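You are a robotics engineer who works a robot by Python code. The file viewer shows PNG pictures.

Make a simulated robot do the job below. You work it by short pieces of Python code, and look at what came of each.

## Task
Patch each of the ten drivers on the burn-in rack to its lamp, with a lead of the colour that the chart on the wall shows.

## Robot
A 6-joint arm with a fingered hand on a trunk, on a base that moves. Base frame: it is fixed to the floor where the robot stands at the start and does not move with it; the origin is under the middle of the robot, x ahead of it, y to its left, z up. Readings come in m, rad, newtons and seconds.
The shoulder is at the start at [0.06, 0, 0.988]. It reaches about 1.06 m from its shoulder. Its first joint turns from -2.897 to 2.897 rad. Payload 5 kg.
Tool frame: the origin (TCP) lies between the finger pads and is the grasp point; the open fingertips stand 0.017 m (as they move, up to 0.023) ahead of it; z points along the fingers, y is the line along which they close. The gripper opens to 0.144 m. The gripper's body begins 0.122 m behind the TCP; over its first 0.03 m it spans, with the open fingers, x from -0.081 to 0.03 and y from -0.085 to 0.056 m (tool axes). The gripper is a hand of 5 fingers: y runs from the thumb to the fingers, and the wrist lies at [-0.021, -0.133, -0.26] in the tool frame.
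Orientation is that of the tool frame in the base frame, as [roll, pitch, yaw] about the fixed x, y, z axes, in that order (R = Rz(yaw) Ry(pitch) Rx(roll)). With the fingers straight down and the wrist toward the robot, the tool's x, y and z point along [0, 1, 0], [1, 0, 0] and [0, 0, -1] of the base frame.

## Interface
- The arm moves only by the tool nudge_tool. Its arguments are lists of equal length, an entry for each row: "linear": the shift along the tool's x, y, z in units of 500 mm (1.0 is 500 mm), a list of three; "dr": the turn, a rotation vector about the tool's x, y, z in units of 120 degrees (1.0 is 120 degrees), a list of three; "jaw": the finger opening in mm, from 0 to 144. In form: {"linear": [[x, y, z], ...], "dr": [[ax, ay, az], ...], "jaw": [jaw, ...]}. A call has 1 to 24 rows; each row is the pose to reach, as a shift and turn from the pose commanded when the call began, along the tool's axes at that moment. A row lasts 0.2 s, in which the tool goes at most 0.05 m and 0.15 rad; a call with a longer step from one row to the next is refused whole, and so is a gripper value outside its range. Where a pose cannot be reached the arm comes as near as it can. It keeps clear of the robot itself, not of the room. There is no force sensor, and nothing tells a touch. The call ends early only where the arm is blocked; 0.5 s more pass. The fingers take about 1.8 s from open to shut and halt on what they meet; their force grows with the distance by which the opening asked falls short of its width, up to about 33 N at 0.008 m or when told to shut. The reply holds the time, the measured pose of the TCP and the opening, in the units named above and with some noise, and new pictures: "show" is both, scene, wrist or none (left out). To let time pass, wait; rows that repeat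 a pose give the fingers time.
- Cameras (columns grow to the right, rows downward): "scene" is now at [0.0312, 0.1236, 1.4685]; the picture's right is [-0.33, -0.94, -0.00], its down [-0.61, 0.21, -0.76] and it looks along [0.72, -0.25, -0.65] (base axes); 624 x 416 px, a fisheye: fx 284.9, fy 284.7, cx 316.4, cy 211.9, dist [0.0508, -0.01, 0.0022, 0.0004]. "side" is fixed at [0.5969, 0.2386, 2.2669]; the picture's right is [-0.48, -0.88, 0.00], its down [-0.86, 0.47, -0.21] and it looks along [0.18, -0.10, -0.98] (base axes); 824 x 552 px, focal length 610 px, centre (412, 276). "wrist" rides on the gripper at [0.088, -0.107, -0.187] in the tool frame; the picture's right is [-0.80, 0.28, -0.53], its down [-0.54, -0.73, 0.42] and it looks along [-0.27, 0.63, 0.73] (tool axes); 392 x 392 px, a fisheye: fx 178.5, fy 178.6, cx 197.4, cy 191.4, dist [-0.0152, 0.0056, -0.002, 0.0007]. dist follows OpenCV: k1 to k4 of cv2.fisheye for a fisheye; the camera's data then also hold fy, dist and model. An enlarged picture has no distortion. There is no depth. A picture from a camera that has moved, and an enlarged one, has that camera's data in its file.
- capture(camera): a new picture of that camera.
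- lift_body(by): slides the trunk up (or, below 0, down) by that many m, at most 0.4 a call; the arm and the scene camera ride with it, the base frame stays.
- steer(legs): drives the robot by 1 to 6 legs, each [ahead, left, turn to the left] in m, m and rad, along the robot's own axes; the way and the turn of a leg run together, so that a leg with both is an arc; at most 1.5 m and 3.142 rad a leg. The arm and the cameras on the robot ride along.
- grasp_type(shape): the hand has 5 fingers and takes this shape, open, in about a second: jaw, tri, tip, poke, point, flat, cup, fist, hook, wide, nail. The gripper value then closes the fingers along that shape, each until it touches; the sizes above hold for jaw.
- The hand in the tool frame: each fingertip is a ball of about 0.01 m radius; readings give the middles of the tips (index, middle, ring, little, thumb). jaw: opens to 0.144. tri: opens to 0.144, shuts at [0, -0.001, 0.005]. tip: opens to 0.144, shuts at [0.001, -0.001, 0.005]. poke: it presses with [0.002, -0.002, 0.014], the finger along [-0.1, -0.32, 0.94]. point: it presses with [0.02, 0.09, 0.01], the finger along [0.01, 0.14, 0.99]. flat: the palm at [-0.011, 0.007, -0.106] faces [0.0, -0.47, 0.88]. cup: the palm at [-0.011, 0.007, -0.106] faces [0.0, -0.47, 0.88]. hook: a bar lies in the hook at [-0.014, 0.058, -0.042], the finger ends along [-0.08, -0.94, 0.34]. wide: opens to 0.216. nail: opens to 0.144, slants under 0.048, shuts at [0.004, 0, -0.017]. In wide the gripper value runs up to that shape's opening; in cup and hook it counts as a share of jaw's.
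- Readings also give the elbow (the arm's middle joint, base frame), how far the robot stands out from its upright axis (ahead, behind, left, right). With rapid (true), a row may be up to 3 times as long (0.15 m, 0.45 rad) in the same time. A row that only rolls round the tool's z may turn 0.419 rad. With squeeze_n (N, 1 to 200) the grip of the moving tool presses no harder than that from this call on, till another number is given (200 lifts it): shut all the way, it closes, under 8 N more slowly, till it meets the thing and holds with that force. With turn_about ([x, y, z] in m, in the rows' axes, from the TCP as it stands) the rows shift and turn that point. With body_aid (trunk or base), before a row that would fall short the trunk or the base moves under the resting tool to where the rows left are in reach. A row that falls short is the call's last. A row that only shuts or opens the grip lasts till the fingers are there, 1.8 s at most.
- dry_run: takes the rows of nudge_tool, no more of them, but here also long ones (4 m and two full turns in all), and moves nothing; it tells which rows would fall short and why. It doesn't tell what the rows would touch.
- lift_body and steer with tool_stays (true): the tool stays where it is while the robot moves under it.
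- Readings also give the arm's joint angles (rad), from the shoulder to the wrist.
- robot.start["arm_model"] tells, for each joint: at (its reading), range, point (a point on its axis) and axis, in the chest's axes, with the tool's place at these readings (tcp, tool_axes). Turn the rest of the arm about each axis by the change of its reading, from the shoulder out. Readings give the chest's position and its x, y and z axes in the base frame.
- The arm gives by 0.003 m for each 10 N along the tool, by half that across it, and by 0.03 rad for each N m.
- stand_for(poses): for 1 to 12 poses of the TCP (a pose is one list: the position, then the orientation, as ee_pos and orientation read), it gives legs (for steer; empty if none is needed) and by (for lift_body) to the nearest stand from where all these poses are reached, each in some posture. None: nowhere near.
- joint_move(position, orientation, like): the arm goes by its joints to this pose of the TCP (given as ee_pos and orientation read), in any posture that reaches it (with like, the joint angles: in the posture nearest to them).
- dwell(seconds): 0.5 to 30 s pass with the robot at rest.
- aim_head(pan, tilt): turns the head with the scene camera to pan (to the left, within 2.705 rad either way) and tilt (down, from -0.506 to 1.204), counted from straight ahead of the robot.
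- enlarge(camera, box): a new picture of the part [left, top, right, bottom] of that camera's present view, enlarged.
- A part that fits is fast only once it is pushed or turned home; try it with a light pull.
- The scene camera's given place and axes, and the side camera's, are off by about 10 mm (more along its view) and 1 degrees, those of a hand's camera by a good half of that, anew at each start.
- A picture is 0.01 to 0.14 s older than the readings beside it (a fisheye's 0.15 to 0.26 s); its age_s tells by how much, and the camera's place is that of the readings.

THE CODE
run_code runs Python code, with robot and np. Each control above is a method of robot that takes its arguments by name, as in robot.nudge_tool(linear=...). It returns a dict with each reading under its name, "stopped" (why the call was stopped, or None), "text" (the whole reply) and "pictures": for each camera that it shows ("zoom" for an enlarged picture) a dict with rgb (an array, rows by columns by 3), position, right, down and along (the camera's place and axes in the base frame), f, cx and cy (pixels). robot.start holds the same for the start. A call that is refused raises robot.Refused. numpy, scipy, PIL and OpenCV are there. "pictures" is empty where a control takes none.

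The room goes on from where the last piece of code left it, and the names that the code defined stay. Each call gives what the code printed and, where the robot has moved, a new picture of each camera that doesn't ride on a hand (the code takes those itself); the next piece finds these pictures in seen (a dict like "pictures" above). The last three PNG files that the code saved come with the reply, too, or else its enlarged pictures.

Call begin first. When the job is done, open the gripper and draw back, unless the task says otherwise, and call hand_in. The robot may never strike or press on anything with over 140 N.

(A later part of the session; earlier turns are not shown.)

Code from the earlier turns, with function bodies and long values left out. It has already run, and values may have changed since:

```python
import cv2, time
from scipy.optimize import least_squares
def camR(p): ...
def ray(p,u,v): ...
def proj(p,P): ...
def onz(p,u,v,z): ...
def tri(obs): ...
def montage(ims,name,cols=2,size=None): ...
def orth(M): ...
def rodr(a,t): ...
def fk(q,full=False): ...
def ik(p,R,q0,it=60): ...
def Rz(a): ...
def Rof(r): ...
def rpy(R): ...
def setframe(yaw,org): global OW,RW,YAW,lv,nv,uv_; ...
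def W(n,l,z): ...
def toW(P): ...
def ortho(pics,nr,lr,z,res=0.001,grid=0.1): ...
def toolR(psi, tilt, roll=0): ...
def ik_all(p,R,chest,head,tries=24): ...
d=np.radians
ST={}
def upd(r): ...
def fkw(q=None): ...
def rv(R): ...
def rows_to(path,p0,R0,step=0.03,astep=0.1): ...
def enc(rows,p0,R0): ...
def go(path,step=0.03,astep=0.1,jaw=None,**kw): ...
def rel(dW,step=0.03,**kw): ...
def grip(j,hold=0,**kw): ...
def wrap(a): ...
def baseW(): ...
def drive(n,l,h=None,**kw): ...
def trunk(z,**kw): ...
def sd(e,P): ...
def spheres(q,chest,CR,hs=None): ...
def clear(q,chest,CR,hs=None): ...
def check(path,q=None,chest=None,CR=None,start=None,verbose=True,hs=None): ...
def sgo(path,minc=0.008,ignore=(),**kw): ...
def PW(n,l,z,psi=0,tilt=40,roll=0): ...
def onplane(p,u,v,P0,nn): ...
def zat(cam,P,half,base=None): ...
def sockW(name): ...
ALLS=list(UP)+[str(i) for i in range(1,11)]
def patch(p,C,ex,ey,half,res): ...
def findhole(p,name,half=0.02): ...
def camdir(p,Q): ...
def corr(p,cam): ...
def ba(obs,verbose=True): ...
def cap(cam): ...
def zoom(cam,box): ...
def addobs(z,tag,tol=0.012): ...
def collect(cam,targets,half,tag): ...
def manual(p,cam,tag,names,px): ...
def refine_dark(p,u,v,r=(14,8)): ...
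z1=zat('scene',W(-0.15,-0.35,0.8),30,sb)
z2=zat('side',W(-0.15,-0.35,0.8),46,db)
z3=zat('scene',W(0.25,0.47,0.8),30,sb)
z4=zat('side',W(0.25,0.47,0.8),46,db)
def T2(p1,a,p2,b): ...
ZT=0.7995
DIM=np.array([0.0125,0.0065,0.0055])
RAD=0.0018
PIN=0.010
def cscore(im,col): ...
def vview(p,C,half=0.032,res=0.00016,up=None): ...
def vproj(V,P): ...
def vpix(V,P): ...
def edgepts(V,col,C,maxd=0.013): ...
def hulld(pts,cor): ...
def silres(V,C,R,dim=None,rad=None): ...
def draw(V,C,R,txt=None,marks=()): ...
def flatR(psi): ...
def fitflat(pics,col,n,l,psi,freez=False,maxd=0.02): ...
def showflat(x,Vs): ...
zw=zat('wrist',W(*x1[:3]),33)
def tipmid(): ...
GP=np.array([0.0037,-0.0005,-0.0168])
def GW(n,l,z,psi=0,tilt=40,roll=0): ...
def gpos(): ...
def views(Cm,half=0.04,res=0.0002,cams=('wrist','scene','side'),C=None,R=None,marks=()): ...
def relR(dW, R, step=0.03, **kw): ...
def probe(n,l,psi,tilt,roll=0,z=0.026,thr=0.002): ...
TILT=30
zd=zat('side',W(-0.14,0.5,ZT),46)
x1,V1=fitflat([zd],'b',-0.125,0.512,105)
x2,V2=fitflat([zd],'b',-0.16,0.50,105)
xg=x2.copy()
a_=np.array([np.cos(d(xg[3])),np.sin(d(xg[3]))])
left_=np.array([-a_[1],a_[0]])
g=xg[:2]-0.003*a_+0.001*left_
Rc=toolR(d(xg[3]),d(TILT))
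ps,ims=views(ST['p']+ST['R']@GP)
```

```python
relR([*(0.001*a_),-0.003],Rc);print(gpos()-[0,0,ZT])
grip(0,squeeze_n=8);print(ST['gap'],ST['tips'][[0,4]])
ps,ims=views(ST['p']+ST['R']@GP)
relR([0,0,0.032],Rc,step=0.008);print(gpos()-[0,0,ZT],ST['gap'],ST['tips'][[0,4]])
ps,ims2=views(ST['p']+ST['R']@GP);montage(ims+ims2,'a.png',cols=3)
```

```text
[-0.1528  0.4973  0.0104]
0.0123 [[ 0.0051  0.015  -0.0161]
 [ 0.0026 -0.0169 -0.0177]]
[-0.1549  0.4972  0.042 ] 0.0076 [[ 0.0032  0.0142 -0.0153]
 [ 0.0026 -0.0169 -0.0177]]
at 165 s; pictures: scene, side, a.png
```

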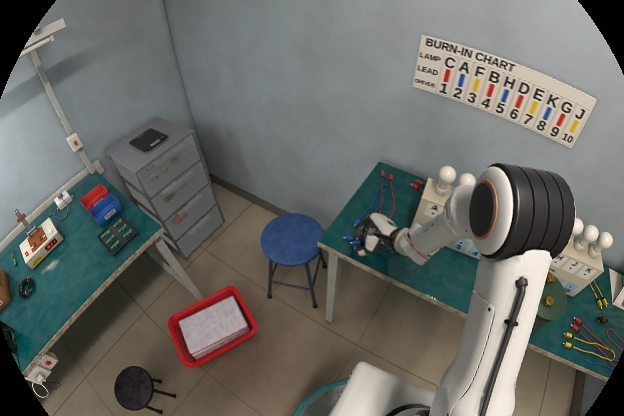

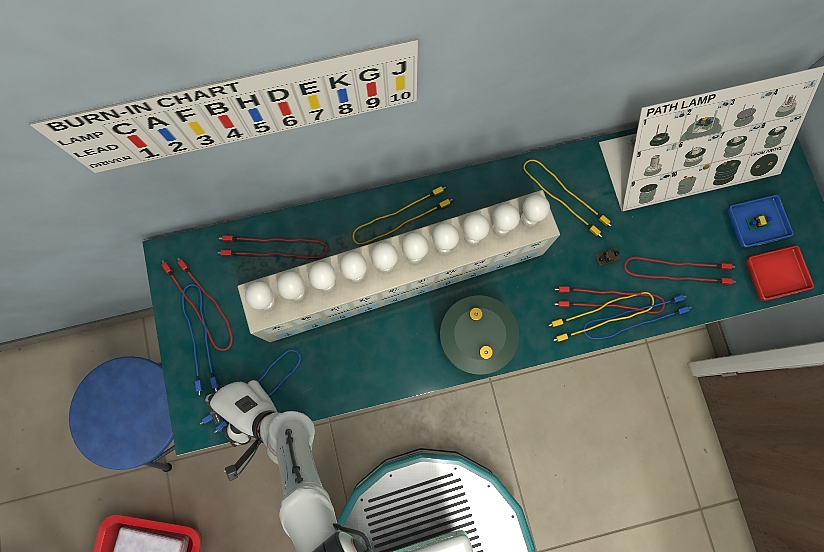

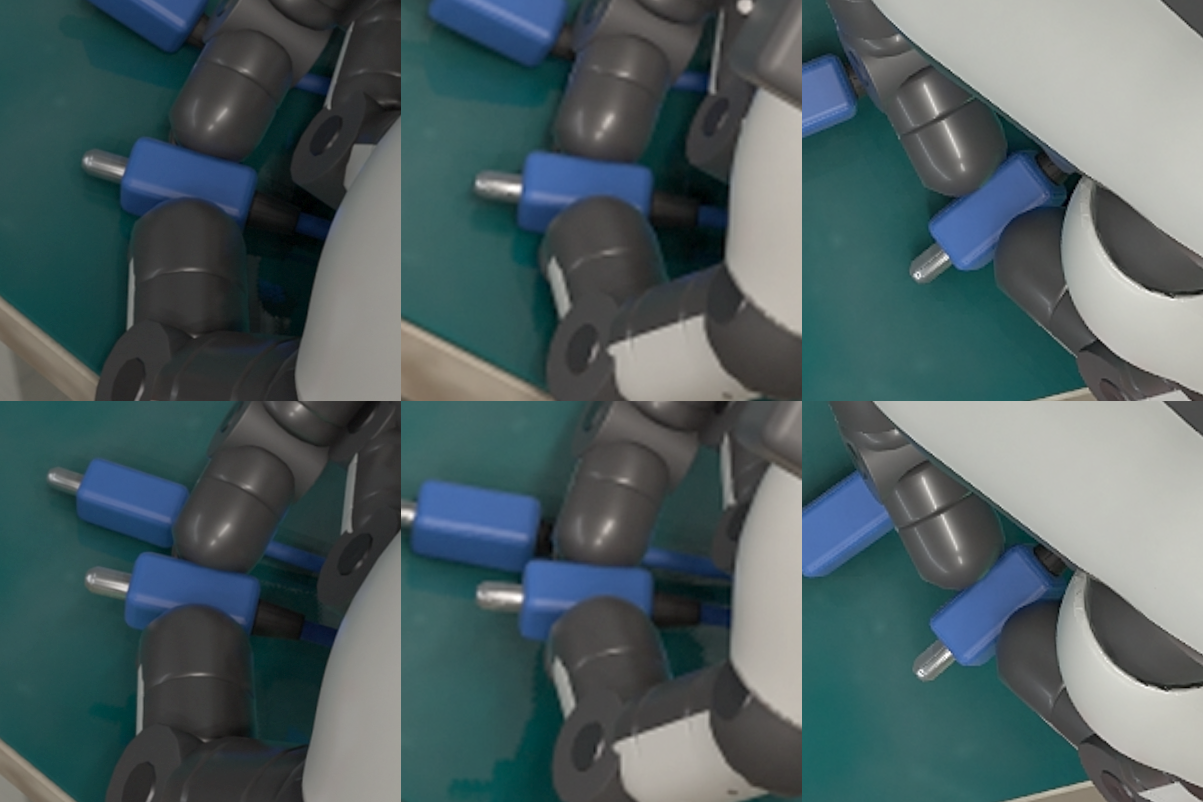

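```python
sets=[]
for pics,col,n,l,psi in [([zw],'b',-0.1185,0.513,108.5),([z1,z2],'r',-0.0986,-0.363,70),([z1,z2],'r',-0.132,-0.35,70),([z1,z2],'y',-0.17,-0.32,88),([z1,z2],'y',-0.206,-0.317,88),([z3,z4],'r',0.253,0.54,14),([z3,z4],'r',0.247,0.50,14),([zd],'b',-0.111,0.515,107)]:
    x,Vs=fitflat(pics,col,n,l,psi);print(x);sets.append((x,[V for V in Vs if V['pts'] is not None]))
nV=sum(len(s[1]) for s in sets)
def res(y):
    out=[];k=0
    for i,(x,Vs) in enumerate(sets):
        for V in Vs:
            o=y[4+len(sets)+2*k:6+len(sets)+2*k];k+=1
            out.append(silres(V,W(*x[:3])+o[0]*V['ex']+o[1]*V['ey'],flatR(d(x[3])+y[4+i]),y[:3],y[3])/0.0002)
    return np.concatenate(out)
s=least_squares(res,np.r_[DIM,RAD,np.zeros(len(sets)+2*nV)],loss='cauchy',x_scale=1e-3);print(s.x[:4]*1000,np.median(abs(s.fun))*.2)
DIM=s.x[:3].copy();RAD=s.x[3]
PR0=lambda t:np.stack([[np.cos(d(t)),0,np.sin(d(t))],[0,-1,0],[np.sin(d(t)),0,-np.cos(d(t))]],1)
def snap(cams=('wrist','scene','side'),C=None):
    Cm=ST['p']+ST['R']@GP if C is None else C
    return [dict(pic=zat(c,Cm,dict(wrist=33,scene=35,side=46)[c]),p=ST['p'].copy(),R=ST['R'].copy(),cam=c) for c in cams]
def fithand(snaps,col,c0=None,R0=None,sig=0.0008,prior=(0.004,0.25)):
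    R0=PR0(TILT) if R0 is None else R0;c0=GP+R0@[0.003,0,-0.004] if c0 is None else c0
    G=[]
    for s in snaps:
        C=s['p']+s['R']@c0;V=vview(s['pic'],C);V['pts']=edgepts(V,col,C,0.011);s['V']=V
        if V['pts'] is not None: G.append(s)
    if not G: return None
    def un(x): return c0+x[:3],R0@cv2.Rodrigues(x[3:6].copy())[0]
    def res(x,sc=0.0003):
        c,R=un(x);out=[]
        for k,s in enumerate(G):
            V=s['V'];o=x[6+2*k:8+2*k];e=silres(V,s['p']+s['R']@c+o[0]*V['ex']+o[1]*V['ey'],s['R']@R)/sc
            e=np.where(e<0,-np.sqrt(e**2/(1+e**2)),np.sqrt(2*(np.sqrt(1+e**2)-1)))
            out+=[0.5*e,o/(0.0001 if s['cam']=='wrist' else sig)]
        return np.concatenate(out+[x[:3]/prior[0],x[3:6]/prior[1]])
    best=None
    for r0 in(0,-0.3,0.3):
        x=np.zeros(6+2*len(G));x[3]=r0;xs=np.r_[[1e-3]*3,[.05]*3,[1e-3]*2*len(G)]
        x=least_squares(res,x,args=(0.001,),x_scale=xs).x;s=least_squares(res,x,x_scale=xs)
        if best is None or s.cost<best.cost: best=s
    x=best.x;c,R=un(x);sg=np.sqrt(np.diag(np.linalg.inv(best.jac.T@best.jac)))
    for s in snaps: s['off']=np.zeros(3)
    for k,s in enumerate(G): s['off']=x[6+2*k]*s['V']['ex']+x[7+2*k]*s['V']['ey']
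    P0=PR0(TILT)
    print('in hand: ctr(a,left,up)mm',(P0.T@(c-GP)*1000).round(1),'rot(roll,pitchdown,yawleft)deg',np.degrees(rv(P0.T@R)).round(1),'sig',(sg[:3]*1000).round(1),np.degrees(sg[3:6]).round(1),'offs',(x[6:]*1000).round(1))
    return c,R
def showhand(snaps,f): return [draw(s['V'],s['p']+s['R']@f[0]+s['off'],s['R']@f[1],s['cam']) if f else draw(s['V'],None,None) for s in snaps]
sn=snap();f=fithand(sn,'b');montage(showhand(sn,f),'a.png',cols=3)
```

```text
[ -0.1179   0.5142   0.805  109.2211   0.214 ]
[-0.0975 -0.3624  0.8041 70.3164  0.2416]
[-0.1316 -0.3506  0.8043 71.0871  0.3258]
[-0.1688 -0.3178  0.803  88.5584  0.2055]
[-0.2055 -0.3163  0.8029 89.5687  0.2122]
[ 0.2557  0.5415  0.805  16.9224  0.7381]
[ 0.25    0.5033  0.805  13.0944  0.7798]
[ -0.1108   0.5149   0.805  107.0097   0.0881]
[12.5232  6.48    6.287   2.3508] 0.09522418105705573
in hand: ctr(a,left,up)mm [ 1.6  0.7 -0.1] rot(roll,pitchdown,yawleft)deg [-3.6 -2.   3.3] sig [0.5 0.6 1.1] [1.7 1.9 0.8] offs [-0.   0.  -0.4 -0.8]
at 165 s; pictures: a.png
```

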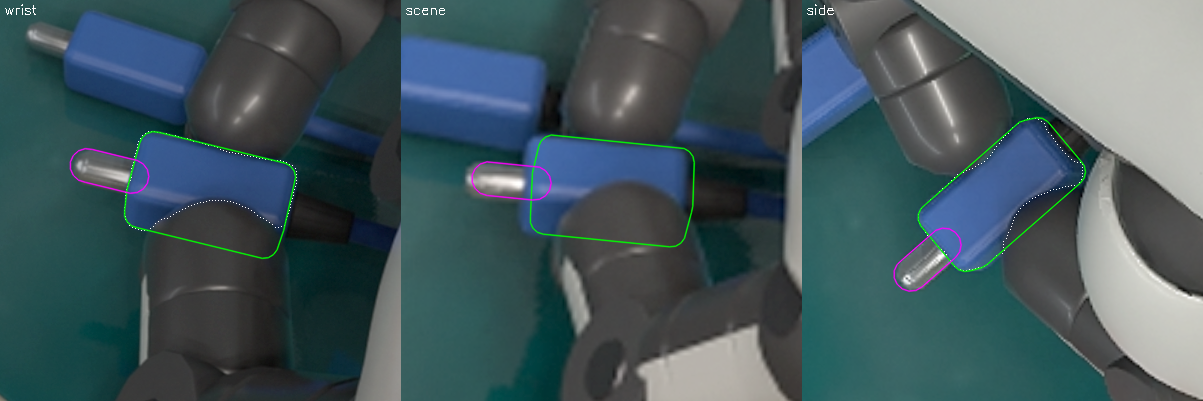

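```python
DIM=np.array([0.0125,0.0065,0.0065]);RAD=0.0024
grip(0,hold=2,squeeze_n=20);print(ST['gap'],ST['tips'][[0,4]])
sn=snap(('wrist','side'));f=fithand(sn,'b')
s2=sockW(2)
sgo([GW(-0.14,0.42,0.89,90,TILT),GW(-0.1,0.3,0.88,40,TILT),GW(-0.06,s2[1],s2[2],0,TILT)],ignore=('table',))
sgo([GW(-0.036,s2[1],s2[2],0,TILT)],step=0.01)
upd(robot.aim_head(pan=0.1,tilt=0.8))
sn=snap();f=fithand(sn,'b',*f);montage(showhand(sn,f),'a.png',cols=3)
```

```text
0.0083 [[ 0.004   0.0133 -0.016 ]
 [ 0.0029 -0.0159 -0.0176]]
in hand: ctr(a,left,up)mm [ 2.1  2.4 -0.5] rot(roll,pitchdown,yawleft)deg [-5.6 -7.   5.4] sig [0.6 0.7 1.1] [1.6 1.5 0.8] offs [-0.   0.  -0.4 -0.4]
in hand: ctr(a,left,up)mm [ 5.4  0.6 -4. ] rot(roll,pitchdown,yawleft)deg [ 6.  -5.3  3.5] sig [0.5 0.6 0.9] [3.2 0.9 1.1] offs [-0.  -0.   0.3  0.4]
at 172 s; pictures: scene, side, a.png
```

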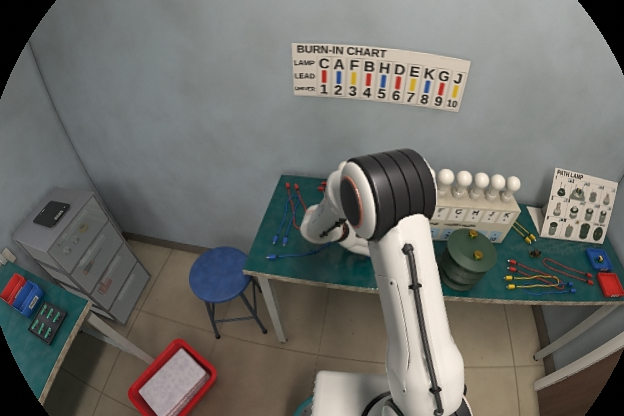

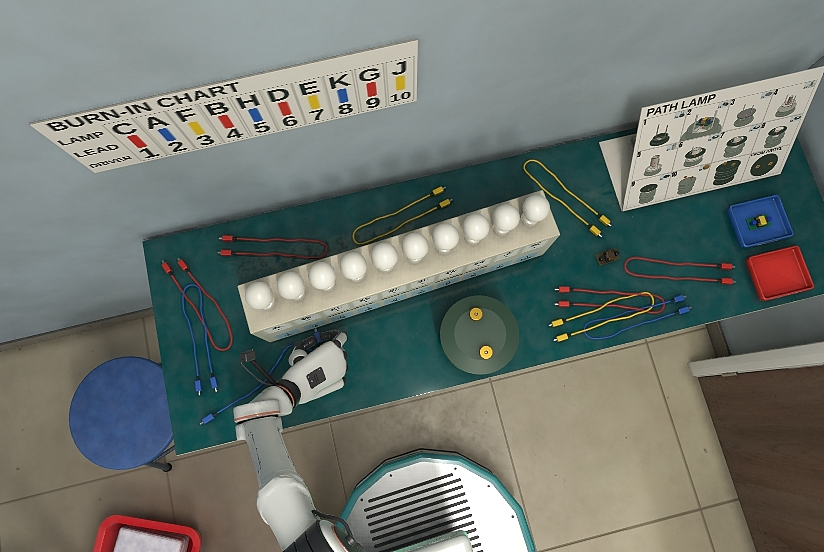

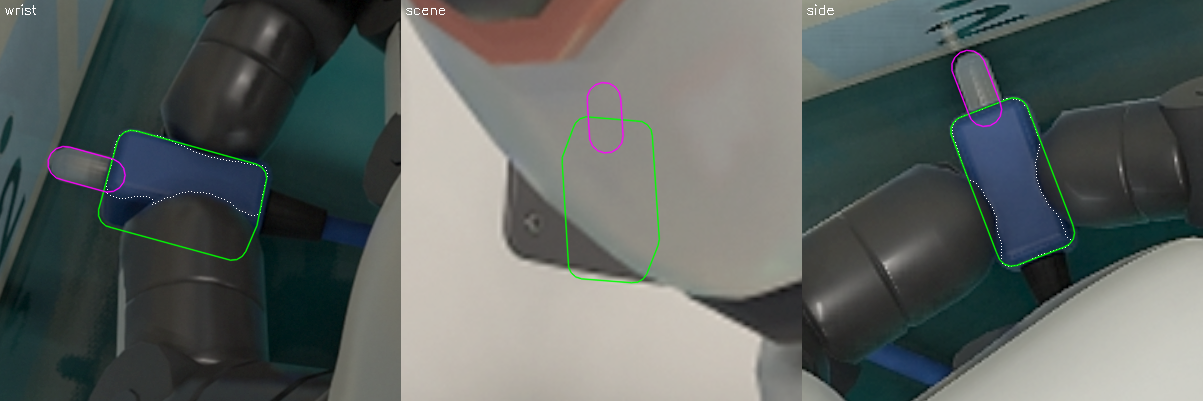

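```python
def cscore(im,col):
    f=cv2.GaussianBlur(im,(0,0),1.2).astype(float);R,G,B=f[...,0],f[...,1],f[...,2]
    if col=='r': return ((R-np.maximum(G,B))>0.33*R)&(R>28)
    if col=='y': return ((np.minimum(R,G*1.15)-B)>0.48*R)&(R>36)&(G>0.55*R)&(R>0.9*G)
    if col=='b': return ((B-G)>0.25*B)&((B-R)>0.36*B)&(B>22)
def holeoff(p,name,show=None):
    # offset (across the ray) between where the hole is seen and where it should be
    S=W(*sockW(name));uv=proj(p,S);h,w=p['rgb'].shape[:2]
    if not(12<uv[0]<w-12 and 12<uv[1]<h-12): return None
    V=vview(p,S,0.009,0.0001);g=cv2.GaussianBlur(V['im'].astype(np.float32).mean(2),(0,0),1.5)
    t=np.linspace(0,2*np.pi,40);K=45
    def poly(r):
        q=vproj(V,S+r*(np.cos(t)[:,None]*lv+np.sin(t)[:,None]*uv_))/V['res']+K;m=np.zeros((2*K+1,2*K+1),np.uint8);cv2.fillPoly(m,[(q*16).astype(np.int32)],1,cv2.LINE_8,4);return m
    a=poly(0.0033);b=cv2.dilate(a,cv2.getStructuringElement(cv2.MORPH_ELLIPSE,(17,17)))
    T=cv2.GaussianBlur(1-a.astype(np.float32),(0,0),2.5)
    sc=cv2.matchTemplate(g,T,cv2.TM_CCOEFF_NORMED,mask=b.astype(np.float32));sc=np.nan_to_num(sc,nan=0,posinf=0,neginf=0)
    y,x=np.unravel_index(sc.argmax(),sc.shape);o=(np.array([x,y])+K-V['k'])*V['res']
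    return o[0]*V['ex']+o[1]*V['ey'],float(sc.max()),o
def neighbours(name):
    s=sockW(name);return [k for k in ALLS if np.linalg.norm(sockW(k)-s)<0.07]
def anchor(p,name):
    hs=[(k,holeoff(p,k)) for k in neighbours(name)];hs=[(k,h) for k,h in hs if h and h[1]>0.85]
    own=[h for k,h in hs if k==str(name)]
    info=[(k,(h[2]*1000).round(1).tolist(),round(h[1],2)) for k,h in hs]
    if not hs: return p,info
    o=own[0][0] if own else np.mean([h[0] for k,h in hs],0)
    q=dict(p);q['position']=p['position']-o;return q,info
def pinerr(name,col,f,cams=('wrist','side'),save='a.png'):
    S=W(*sockW(name));C=ST['p']+ST['R']@f[0]
    sn=snap(cams,C=(C+S)/2)
    for s in sn:
        if s['cam']!='side': s['pic'],info=anchor(s['pic'],name);print(s['cam'],info)
    f2=fithand(sn,col,*f,sig=0.00025)
    C=ST['p']+ST['R']@f2[0];R=ST['R']@f2[1];tip=toW(C+R[:,0]*(DIM[0]+PIN))-sockW(name);ax=R[:,0]@RW
    print('tip rel. hole (n,l,z) mm',(tip*1000).round(1),'axis yaw/pitch-up deg',np.degrees([np.arctan2(ax[1],ax[0]),np.arcsin(ax[2])]).round(1))
    ims=[]
    for s in sn:
        V=vview(s['pic'],(C+S)/2,0.032,0.00012);ims.append(draw(V,C+s['off'],R,s['cam'],marks=[S,S-nv*0.005,S-nv*0.01]))
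    if save: montage(ims,save,cols=len(ims))
    return f2,tip,ims
f2,tip,_=pinerr(2,'b',f)
```

```text
wrist [('2', [-0.7, -0.1], 0.99)]
in hand: ctr(a,left,up)mm [ 4.4  0.5 -2.8] rot(roll,pitchdown,yawleft)deg [ 6.1 -1.6  2.7] sig [0.2 0.2 0.4] [2.5 1.5 0.8] offs [ 0.   0.   0.  -0.2]
tip rel. hole (n,l,z) mm [-7.9  1.3 -1.7] axis yaw/pitch-up deg [2.6 2. ]
at 172 s; pictures: a.png
```

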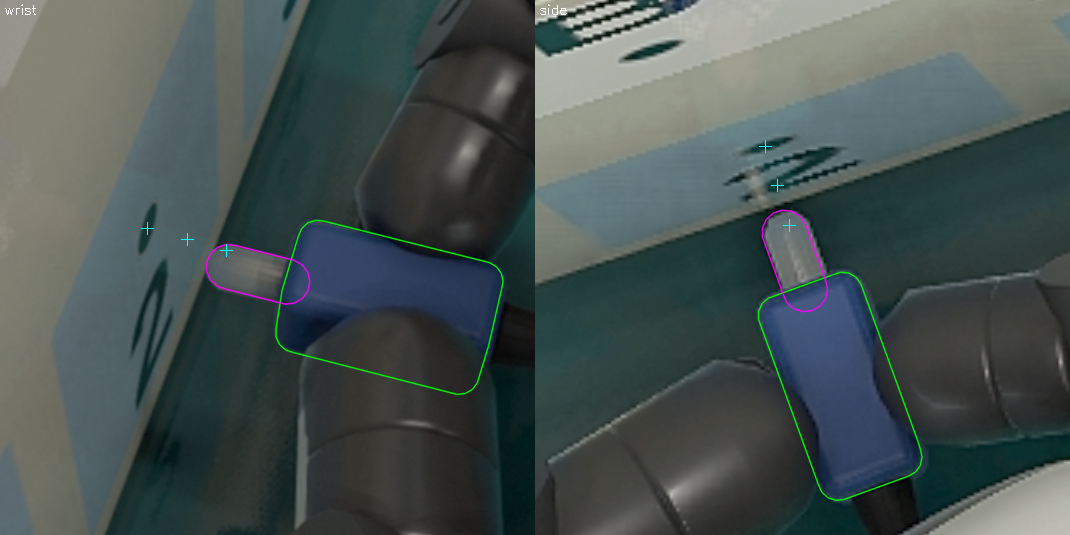

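```python
def align(name,f,n=-0.003,rot=True):
    C=ST['p']+ST['R']@f[0];R=ST['R']@f[1];tip=C+R[:,0]*(DIM[0]+PIN)
    w=np.cross(R[:,0],nv);ang=np.arcsin(np.linalg.norm(w))
    dR=rodr(w/np.linalg.norm(w),ang) if rot and ang>1e-4 else np.eye(3)
    tgt=W(*sockW(name))+nv*n
    return (tgt+dR@(ST['p']-tip),dR@ST['R'])
sgo([align(2,f2)],step=0.004,ignore=('rack',))
f3,tip,_=pinerr(2,'b',f2)
```

```text
wrist [('2', [-1.4, -1.4], 0.98)]
in hand: ctr(a,left,up)mm [ 3.3 -0.4 -3.8] rot(roll,pitchdown,yawleft)deg [ 6.3 -1.3  2.7] sig [0.2 0.3 0.5] [2.8 1.7 0.8] offs [ 0.   0.   0.1 -0.1]
tip rel. hole (n,l,z) mm [-3.3  0.8 -0. ] axis yaw/pitch-up deg [ 0.2 -0.2]
at 173 s; pictures: scene, side, a.png
```

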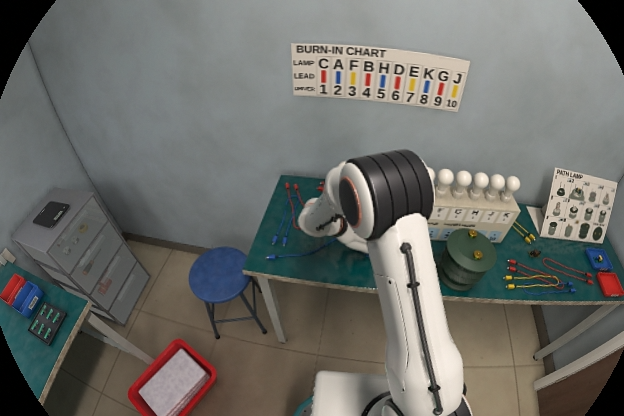

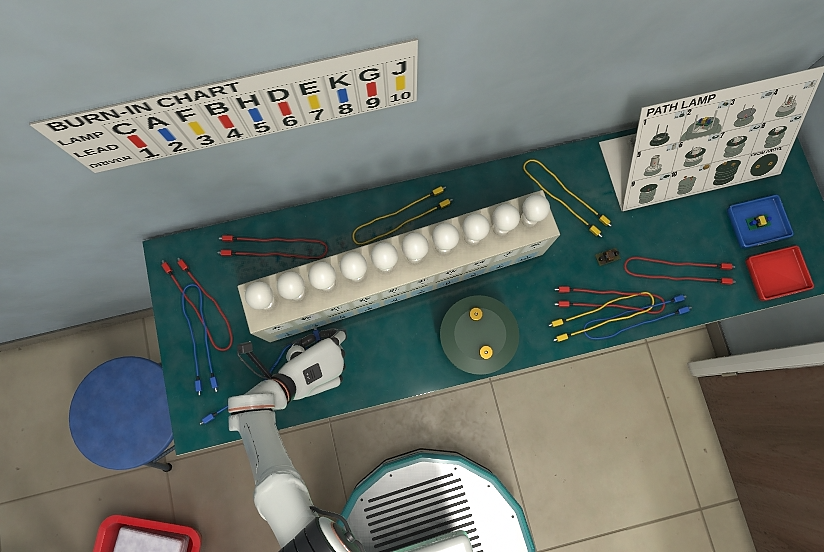

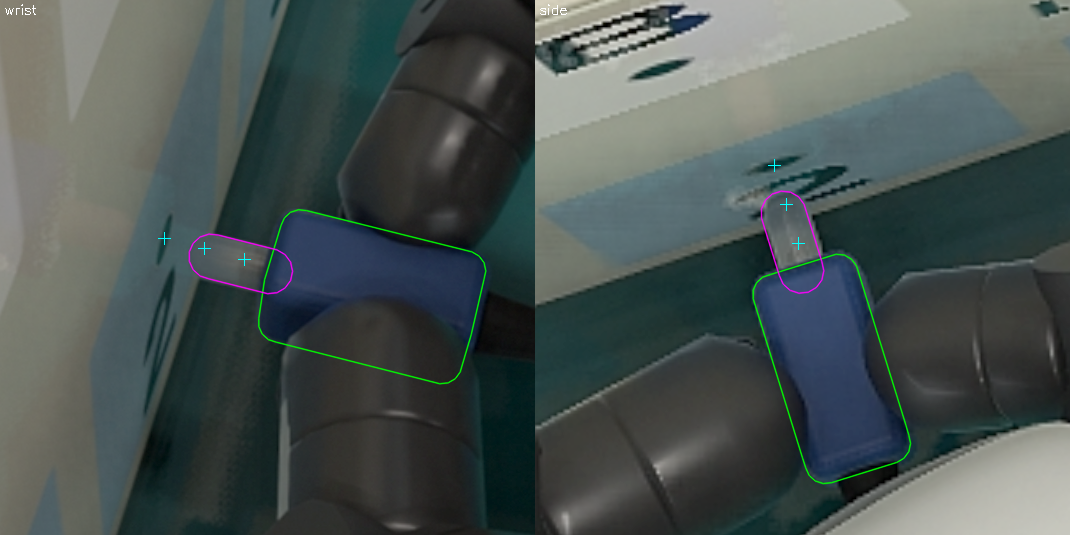

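```python
Rc=ST['R'].copy()
relR([0,-0.0008,0],Rc);g0=gpos()
allims=[];cum=0
for st in (0.007,0.005,0.004):
    relR([st,0,0],Rc,step=0.002);cum+=st
    print('cmd',cum,'moved',(gpos()-g0).round(4),rv(Rc.T@ST['R']).round(3),ST['gap'])
    f3,tip,ims=pinerr(2,'b',f3,save=None);allims+=ims
    if tip[0]<cum-0.0033-0.003: break
montage([allims[i] for i in list(range(0,len(allims),2))+list(range(1,len(allims),2))],'a.png',cols=len(allims)//2,size=420)
```

```text
cmd 0.007 moved [ 0.0051 -0.0007  0.0004] [ 0.001  0.002 -0.002] 0.0072
wrist []
in hand: ctr(a,left,up)mm [ 3.   1.4 -2.8] rot(roll,pitchdown,yawleft)deg [ 6.  -5.6  5.6] sig [0.3 0.3 0.5] [2.9 1.3 0.8] offs [ 0.1  0.1  0.  -0.5]
tip rel. hole (n,l,z) mm [1.8 0.6 2.3] axis yaw/pitch-up deg [3.  4.3]
cmd 0.012 moved [ 0.0076 -0.001  -0.0007] [-0.003  0.002  0.   ] 0.0072
wrist []
in hand: ctr(a,left,up)mm [ 3.9  0.1 -1.2] rot(roll,pitchdown,yawleft)deg [ 5.4 -6.6  9.2] sig [0.3 0.2 0.5] [2.3 1.3 0.8] offs [-0.1 -0.   0.1  0.5]
tip rel. hole (n,l,z) mm [5.  0.2 3.2] axis yaw/pitch-up deg [6.4 5.4]
at 176 s; pictures: scene, side, a.png
```

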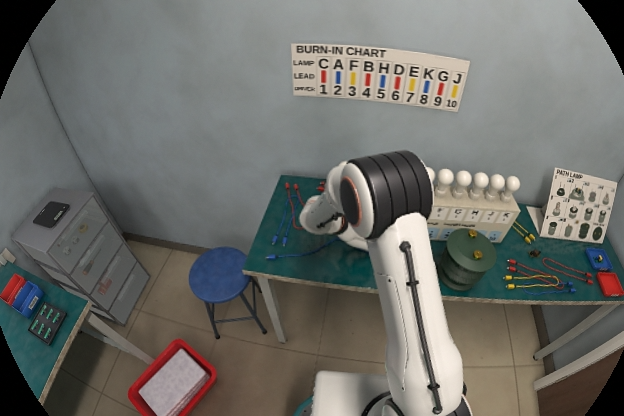

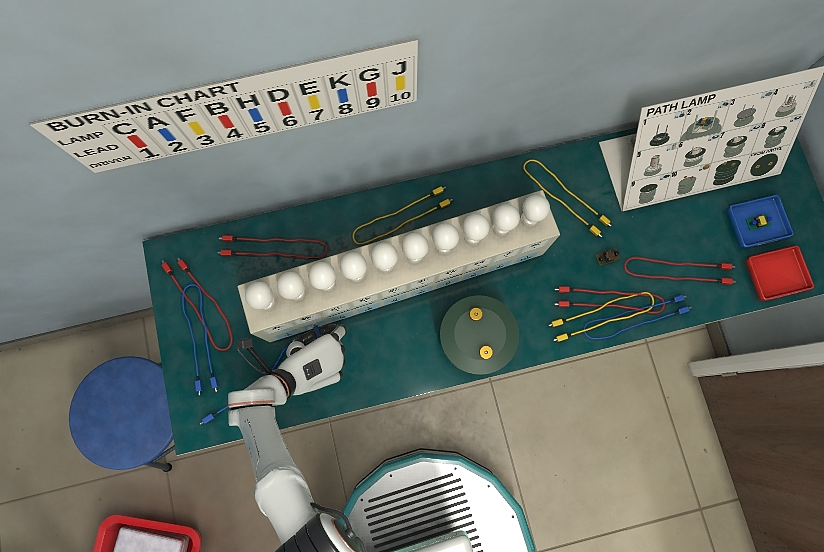

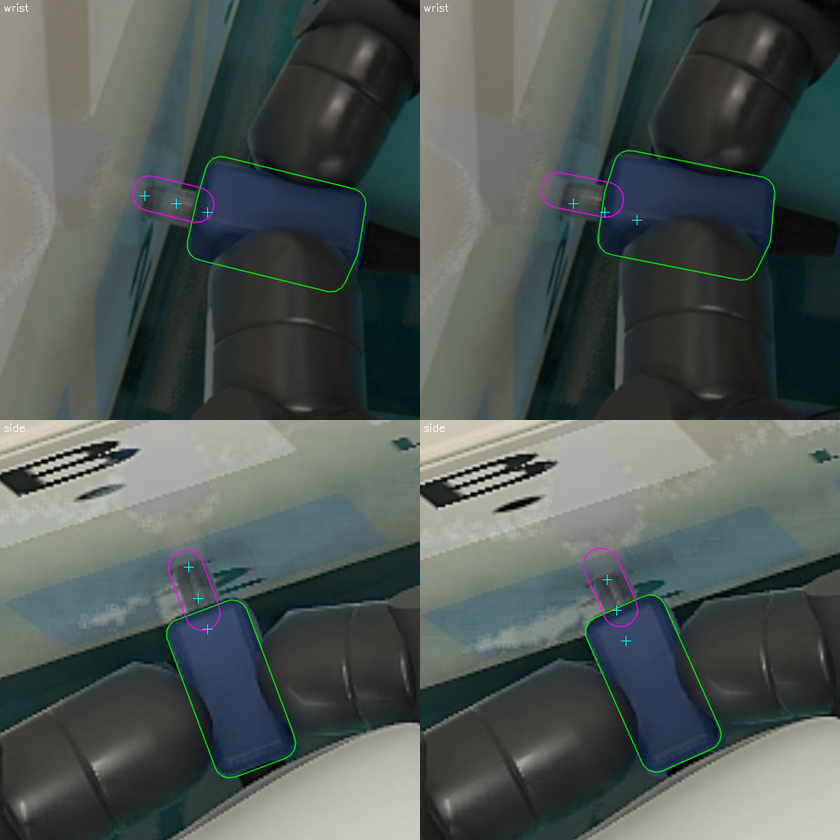

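```python
def look(C,cams=('wrist','side'),half=0.022,res=0.00008,gam=0.6,marks=()):
    out=[]
    for c in cams:
        p=zat(c,C,dict(wrist=30,scene=30,side=40)[c]);V=vview(p,C,half,res);V['im']=(255*(V['im']/255.)**(gam/0.75)).astype(np.uint8);out.append(draw(V,None,None,c,marks=marks))
    return out
montage(look(W(*sockW(2))-0.01*nv),'a.png');print(ST['r']['text'])
```

```text
t: 176.1
ee_pos: [0.8467, 0.3471, 0.8354]
orientation: [3.138, -0.496, -0.219]
finger_gap: 0.0072
shape: nail
fingertips: [[0.006, 0.0133, -0.0147], [-0.0117, -0.0028, -0.084], [-0.0358, -0.0063, -0.093], [-0.0528, -0.0067, -0.1007], [0.0023, -0.0154, -0.0188]]
joint angles: [-0.422, 0.717, 0.0, 1.785, 2.323, -1.068, 0.171]
elbow: [0.4691, 0.4459, 1.362]
joints allow a turn about the tool's z of: [0.524, -4.887]
trunk travel left (down, up): [-0.53, 0.06]
robot x, y, heading: [0.1512, 0.3986, -0.194]
stands out: [0.701, 0.319, 0.319, 0.319]
chest position: [0.1542, 0.3982, 1.1203]
chest axes: [[0.9813, -0.1927, -0.0006], [0.1927, 0.9813, -0.0009], [0.0008, 0.0008, 1.0]]
head pan, tilt: [0.101, 0.799]
at 176 s; pictures: a.png
```

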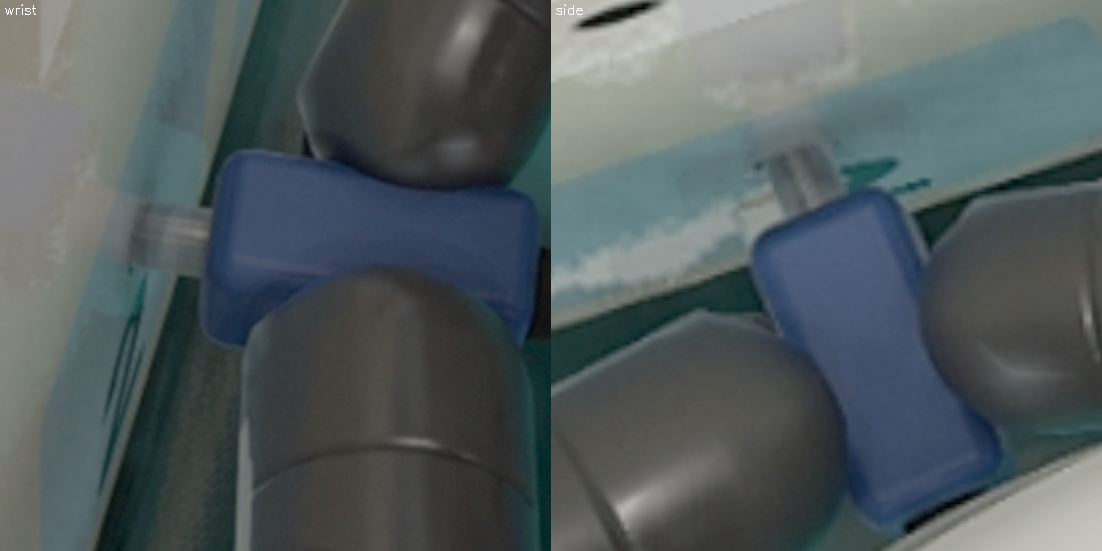

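```python
relR([0,0.002,0.001],Rc,step=0.001)
print('moved',(gpos()-g0).round(4),rv(Rc.T@ST['R']).round(3),ST['gap'],ST['tips'][[0,4]])
f3,tip,ims=pinerr(2,'b',f3,save=None)
montage(look(W(*sockW(2))-0.01*nv),'a.png')
```

```text
moved [0.0078 0.0001 0.0022] [-0.004 -0.004 -0.   ] 0.0071 [[ 0.006   0.0133 -0.0147]
 [ 0.0023 -0.0154 -0.0188]]
wrist []
in hand: ctr(a,left,up)mm [ 2.7 -0.3 -2.9] rot(roll,pitchdown,yawleft)deg [ 5.8 -5.7  8.2] sig [0.3 0.2 0.5] [2.4 1.7 0.9] offs [ 0.1  0.  -0.  -0.5]
tip rel. hole (n,l,z) mm [4.1 0.6 4. ] axis yaw/pitch-up deg [5.4 4.2]
at 177 s; pictures: scene, side, a.png
```

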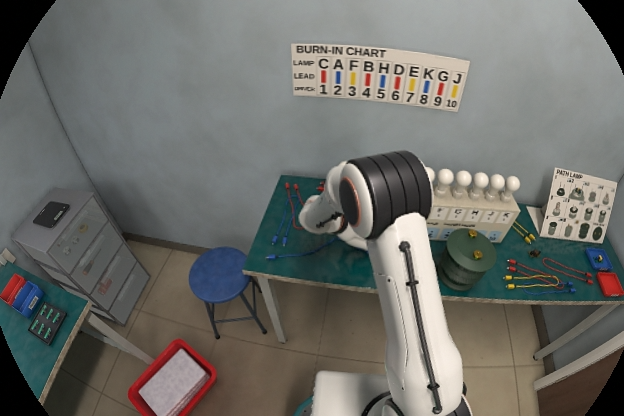

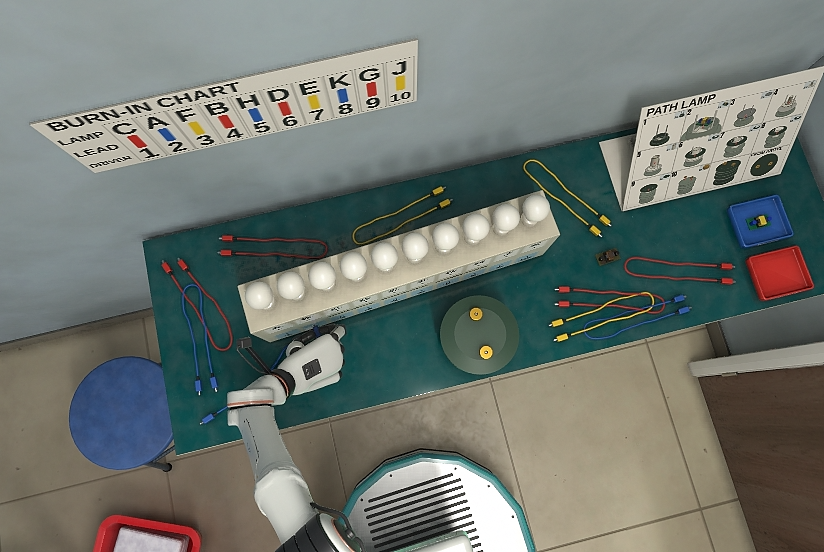

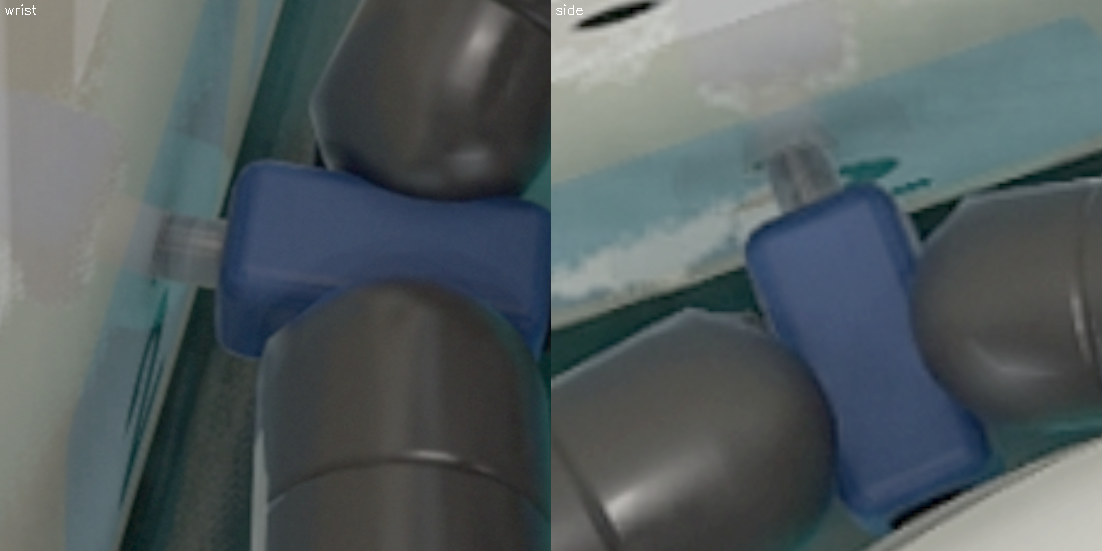

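```python
grip(0,hold=1,squeeze_n=33)
relR([0.003,0,0],Rc,step=0.001);cum+=0.003
print('cmd',cum,'moved',(gpos()-g0).round(4),rv(Rc.T@ST['R']).round(3),ST['gap'],ST['tips'][[0,4]])
f3,tip,ims=pinerr(2,'b',f3,save=None)
montage(look(W(*sockW(2))-0.01*nv),'a.png')
```

```text
cmd 0.015 moved [0.0102 0.0005 0.0005] [-0.005 -0.001 -0.001] 0.0059 [[ 0.0041  0.0134 -0.015 ]
 [ 0.0023 -0.0152 -0.0189]]
wrist []
in hand: ctr(a,left,up)mm [ 2.2  0.3 -2.2] rot(roll,pitchdown,yawleft)deg [ 9.7 -8.7  6.9] sig [0.2 0.2 0.5] [2.2 1.4 1. ] offs [-0.  -0.   0.1  0.2]
tip rel. hole (n,l,z) mm [6.  0.9 4.3] axis yaw/pitch-up deg [3.7 7.5]
at 178 s; pictures: scene, side, a.png
```

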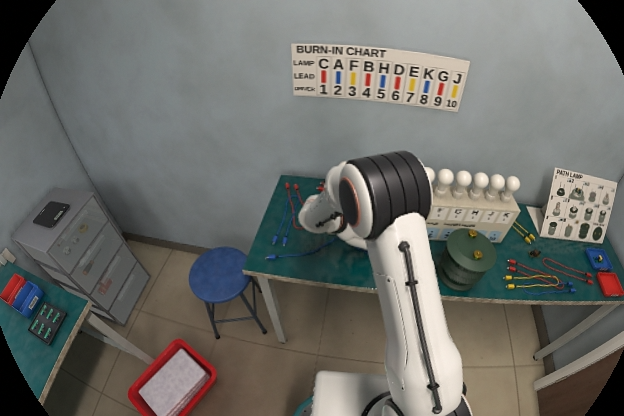

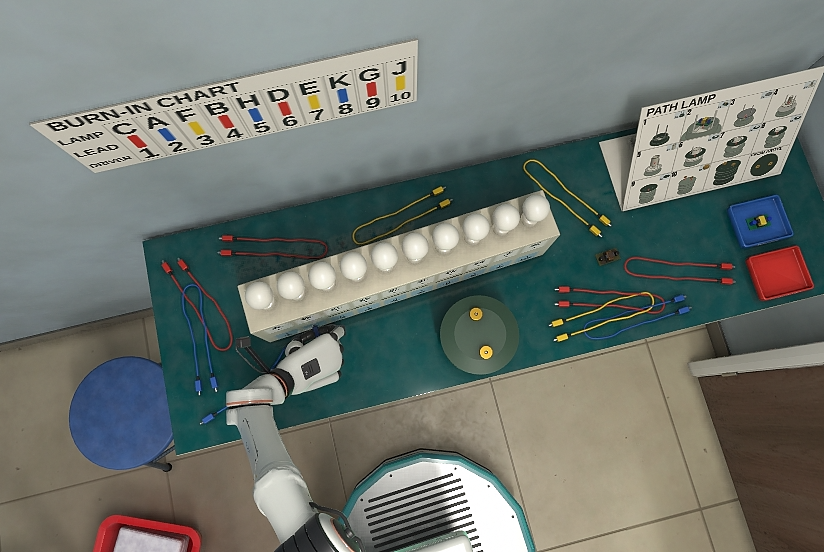

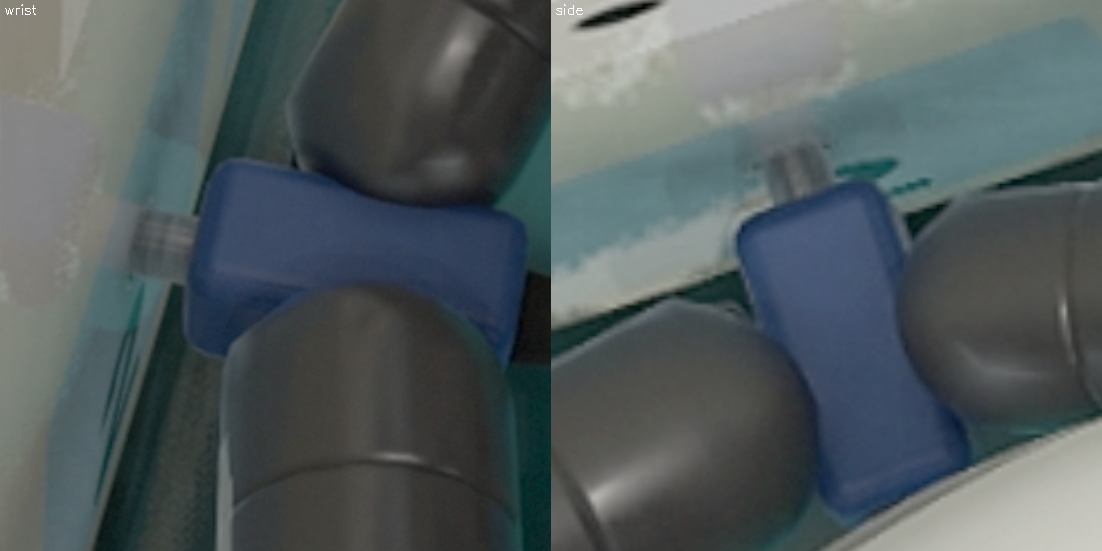

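```python
grip(0,hold=1,squeeze_n=15)
ims=[]
for st in (0.005,0.004,0.004):
    relR([-st,0,0],Rc,step=0.002);cum-=st
    print('cmd',round(cum,4),'moved',(gpos()-g0).round(4),rv(Rc.T@ST['R']).round(3),ST['gap'],ST['tips'][[0,4]].ravel())
    f3,tip,_=pinerr(2,'b',f3,save=None)
    ims+=look(W(*sockW(2))-0.01*nv,res=0.0001)
montage(ims[0::2]+ims[1::2],'a.png',cols=3)
```

```text
cmd 0.01 moved [0.0088 0.002  0.0002] [-0.003 -0.002 -0.003] 0.0064 [ 0.0047  0.0135 -0.0163  0.0043 -0.0151 -0.0178]
wrist []
in hand: ctr(a,left,up)mm [ 4.  -0.1 -0.8] rot(roll,pitchdown,yawleft)deg [ 7.7 -8.1  2.3] sig [0.3 0.2 0.5] [1.9 1.2 0.9] offs [-0.   0.   0.1  0.1]
tip rel. hole (n,l,z) mm [6.5 0.3 4.9] axis yaw/pitch-up deg [-0.5  6.4]
cmd 0.006 moved [0.0081 0.003  0.0022] [-0.001 -0.002 -0.002] 0.0061 [ 0.0041  0.013  -0.0151  0.0049 -0.0161 -0.0182]
wrist []
in hand: ctr(a,left,up)mm [ 4.4 -0.  -4. ] rot(roll,pitchdown,yawleft)deg [ 4.3  1.6 -0.9] sig [0.2 0.2 0.5] [2.  1.7 0.8] offs [ 0.   0.   0.1 -0.1]
tip rel. hole (n,l,z) mm [ 6.1  0.3 -0.2] axis yaw/pitch-up deg [-3.2 -3.5]
cmd 0.002 moved [0.0011 0.0025 0.0012] [-0.003 -0.002 -0.003] 0.0061 [ 0.0044  0.0138 -0.0151  0.0042 -0.0154 -0.018 ]
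wrist [('2', [0.0, 0.8], 0.89)]
in hand: ctr(a,left,up)mm [ 5.1 -0.6 -3.2] rot(roll,pitchdown,yawleft)deg [ 6.7 -3.1  0.4] sig [0.2 0.2 0.5] [1.5 1.7 0.7] offs [-0.   0.   0.1 -0. ]
tip rel. hole (n,l,z) mm [-0.1 -0.3  1.5] axis yaw/pitch-up deg [-2.2  1.3]
at 182 s; pictures: scene, side, a.png
```

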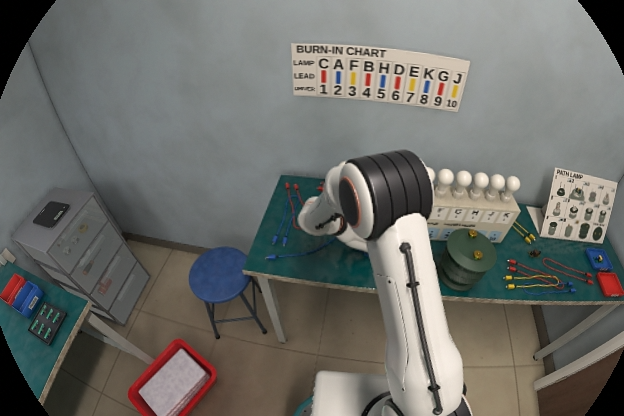

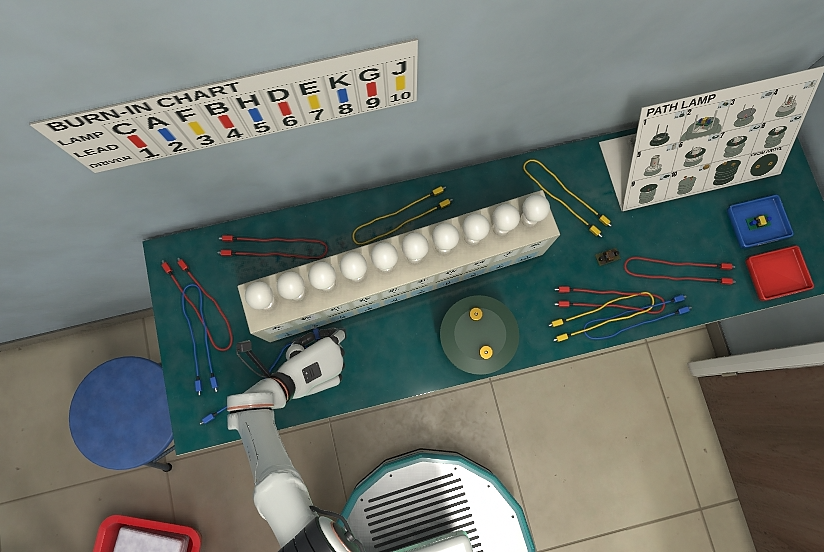

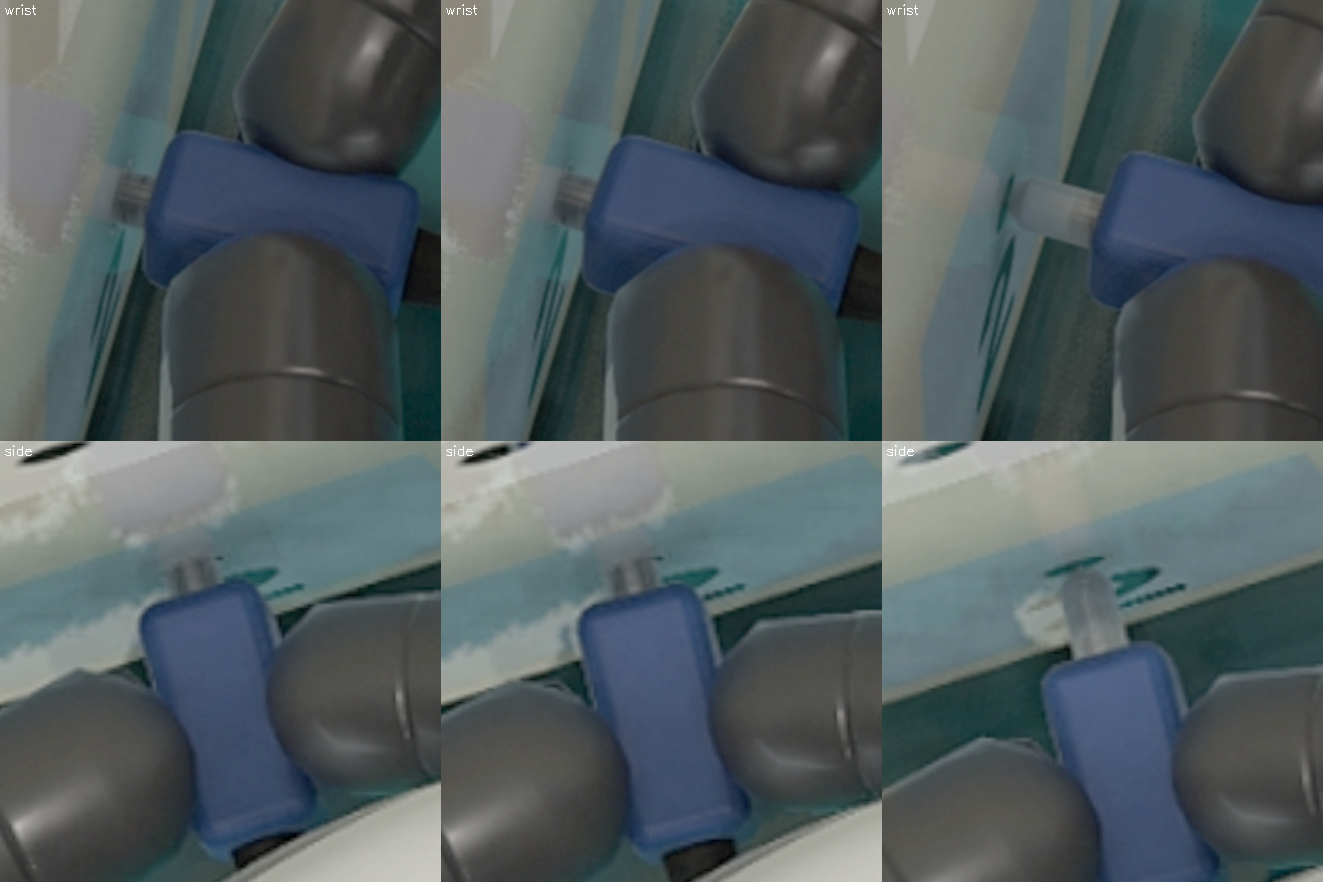

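```python
grip(0,hold=1,squeeze_n=20)
sgo([align(2,f3)],step=0.004,ignore=('rack',))
f3,tip,_=pinerr(2,'b',f3,save=None)
Rc=ST['R'].copy();relR([0,-tip[1],-tip[2]],Rc);g0=gpos();t0=tip[0];cum=0
def seated(name,col,p,yaw0=0):
    # plug assumed to have its pin in the hole: fit depth, yaw, roll from one view
    S=W(*sockW(name));C=S-nv*0.016;V=vview(p,C);V['pts']=edgepts(V,col,C,0.012)
    if V['pts'] is None: return None,V,None
    def pose(x):
        R=RW@Rz(x[1])@rodr(np.array([1.,0,0]),x[2]);return S+lv*x[3]+R[:,0]*(x[0]-PIN-DIM[0]),R
    def res(x,sc):
        e=silres(V,*pose(x))/sc;e=np.where(e<0,-np.sqrt(e**2/(1+e**2)),np.sqrt(2*(np.sqrt(1+e**2)-1)));return np.r_[0.5*e,x[1]/0.2,x[2]/0.3,x[3]/0.001]
    x=np.array([0.007,0,0,0])
    for sc in(0.001,0.0003): x=least_squares(res,x,args=(sc,),x_scale=[1e-3,.05,.05,1e-3]).x
    return np.array([x[0]*1000,np.degrees(x[1]),np.degrees(x[2]),x[3]*1000]).round(1),V,pose(x)
ims=[];db=cap('side')
for st in (0.005,0.002,0.002,0.002,0.002,0.002):
    relR([st,0,0],Rc,step=0.001);cum+=st
    x,V,ps=seated(2,'b',zat('side',W(*sockW(2)),40,db))
    print('cmd depth',round((cum+t0)*1000,1),'hand',((gpos()-g0+[t0,0,0])*1000).round(1),'plug depth,yaw,roll,l',x,ST['tips'][[0,4]].ravel())
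    ims.append(draw(V,*ps))
montage(ims,'a.png',cols=3)
```

```text
wrist [('2', [0.5, 1.0], 0.96)]
in hand: ctr(a,left,up)mm [ 6.1 -0.5 -2. ] rot(roll,pitchdown,yawleft)deg [6.4 2.9 0.8] sig [0.2 0.2 0.5] [2.8 1.8 1. ] offs [-0.1 -0.   0.1  0.4]
tip rel. hole (n,l,z) mm [-2.3  0.7 -0.8] axis yaw/pitch-up deg [ 0.5 -5.8]
cmd depth 2.7 hand [ 2.4 -0.9  0.3] plug depth,yaw,roll,l [1.1 2.6 5.7 0.4] [ 0.004   0.0129 -0.0147  0.0042 -0.0154 -0.018 ]
cmd depth 4.7 hand [ 4.2 -1.3  0.7] plug depth,yaw,roll,l [2.3 2.8 5.7 0.3] [ 0.0051  0.0137 -0.0144  0.0021 -0.0161 -0.0184]
cmd depth 6.7 hand [4.9 0.  0.4] plug depth,yaw,roll,l [3.5 4.3 5.4 0.3] [ 0.0051  0.0137 -0.0144  0.0032 -0.0153 -0.0177]
cmd depth 8.7 hand [ 5.9 -0.7  0.7] plug depth,yaw,roll,l [6.  4.7 5.3 0. ] [ 0.0039  0.0137 -0.0151  0.002  -0.0153 -0.0176]
cmd depth 10.7 hand [ 6.4 -0.7  1. ] plug depth,yaw,roll,l [6.6 5.1 5.6 0.2] [ 0.0039  0.0137 -0.0151  0.002  -0.0153 -0.0176]
cmd depth 12.7 hand [ 9.4 -2.4  1.3] plug depth,yaw,roll,l [4.9 7.1 4.9 0.3] [ 0.0039  0.0137 -0.0151  0.0006 -0.015  -0.0178]
at 189 s; pictures: scene, side, a.png
```

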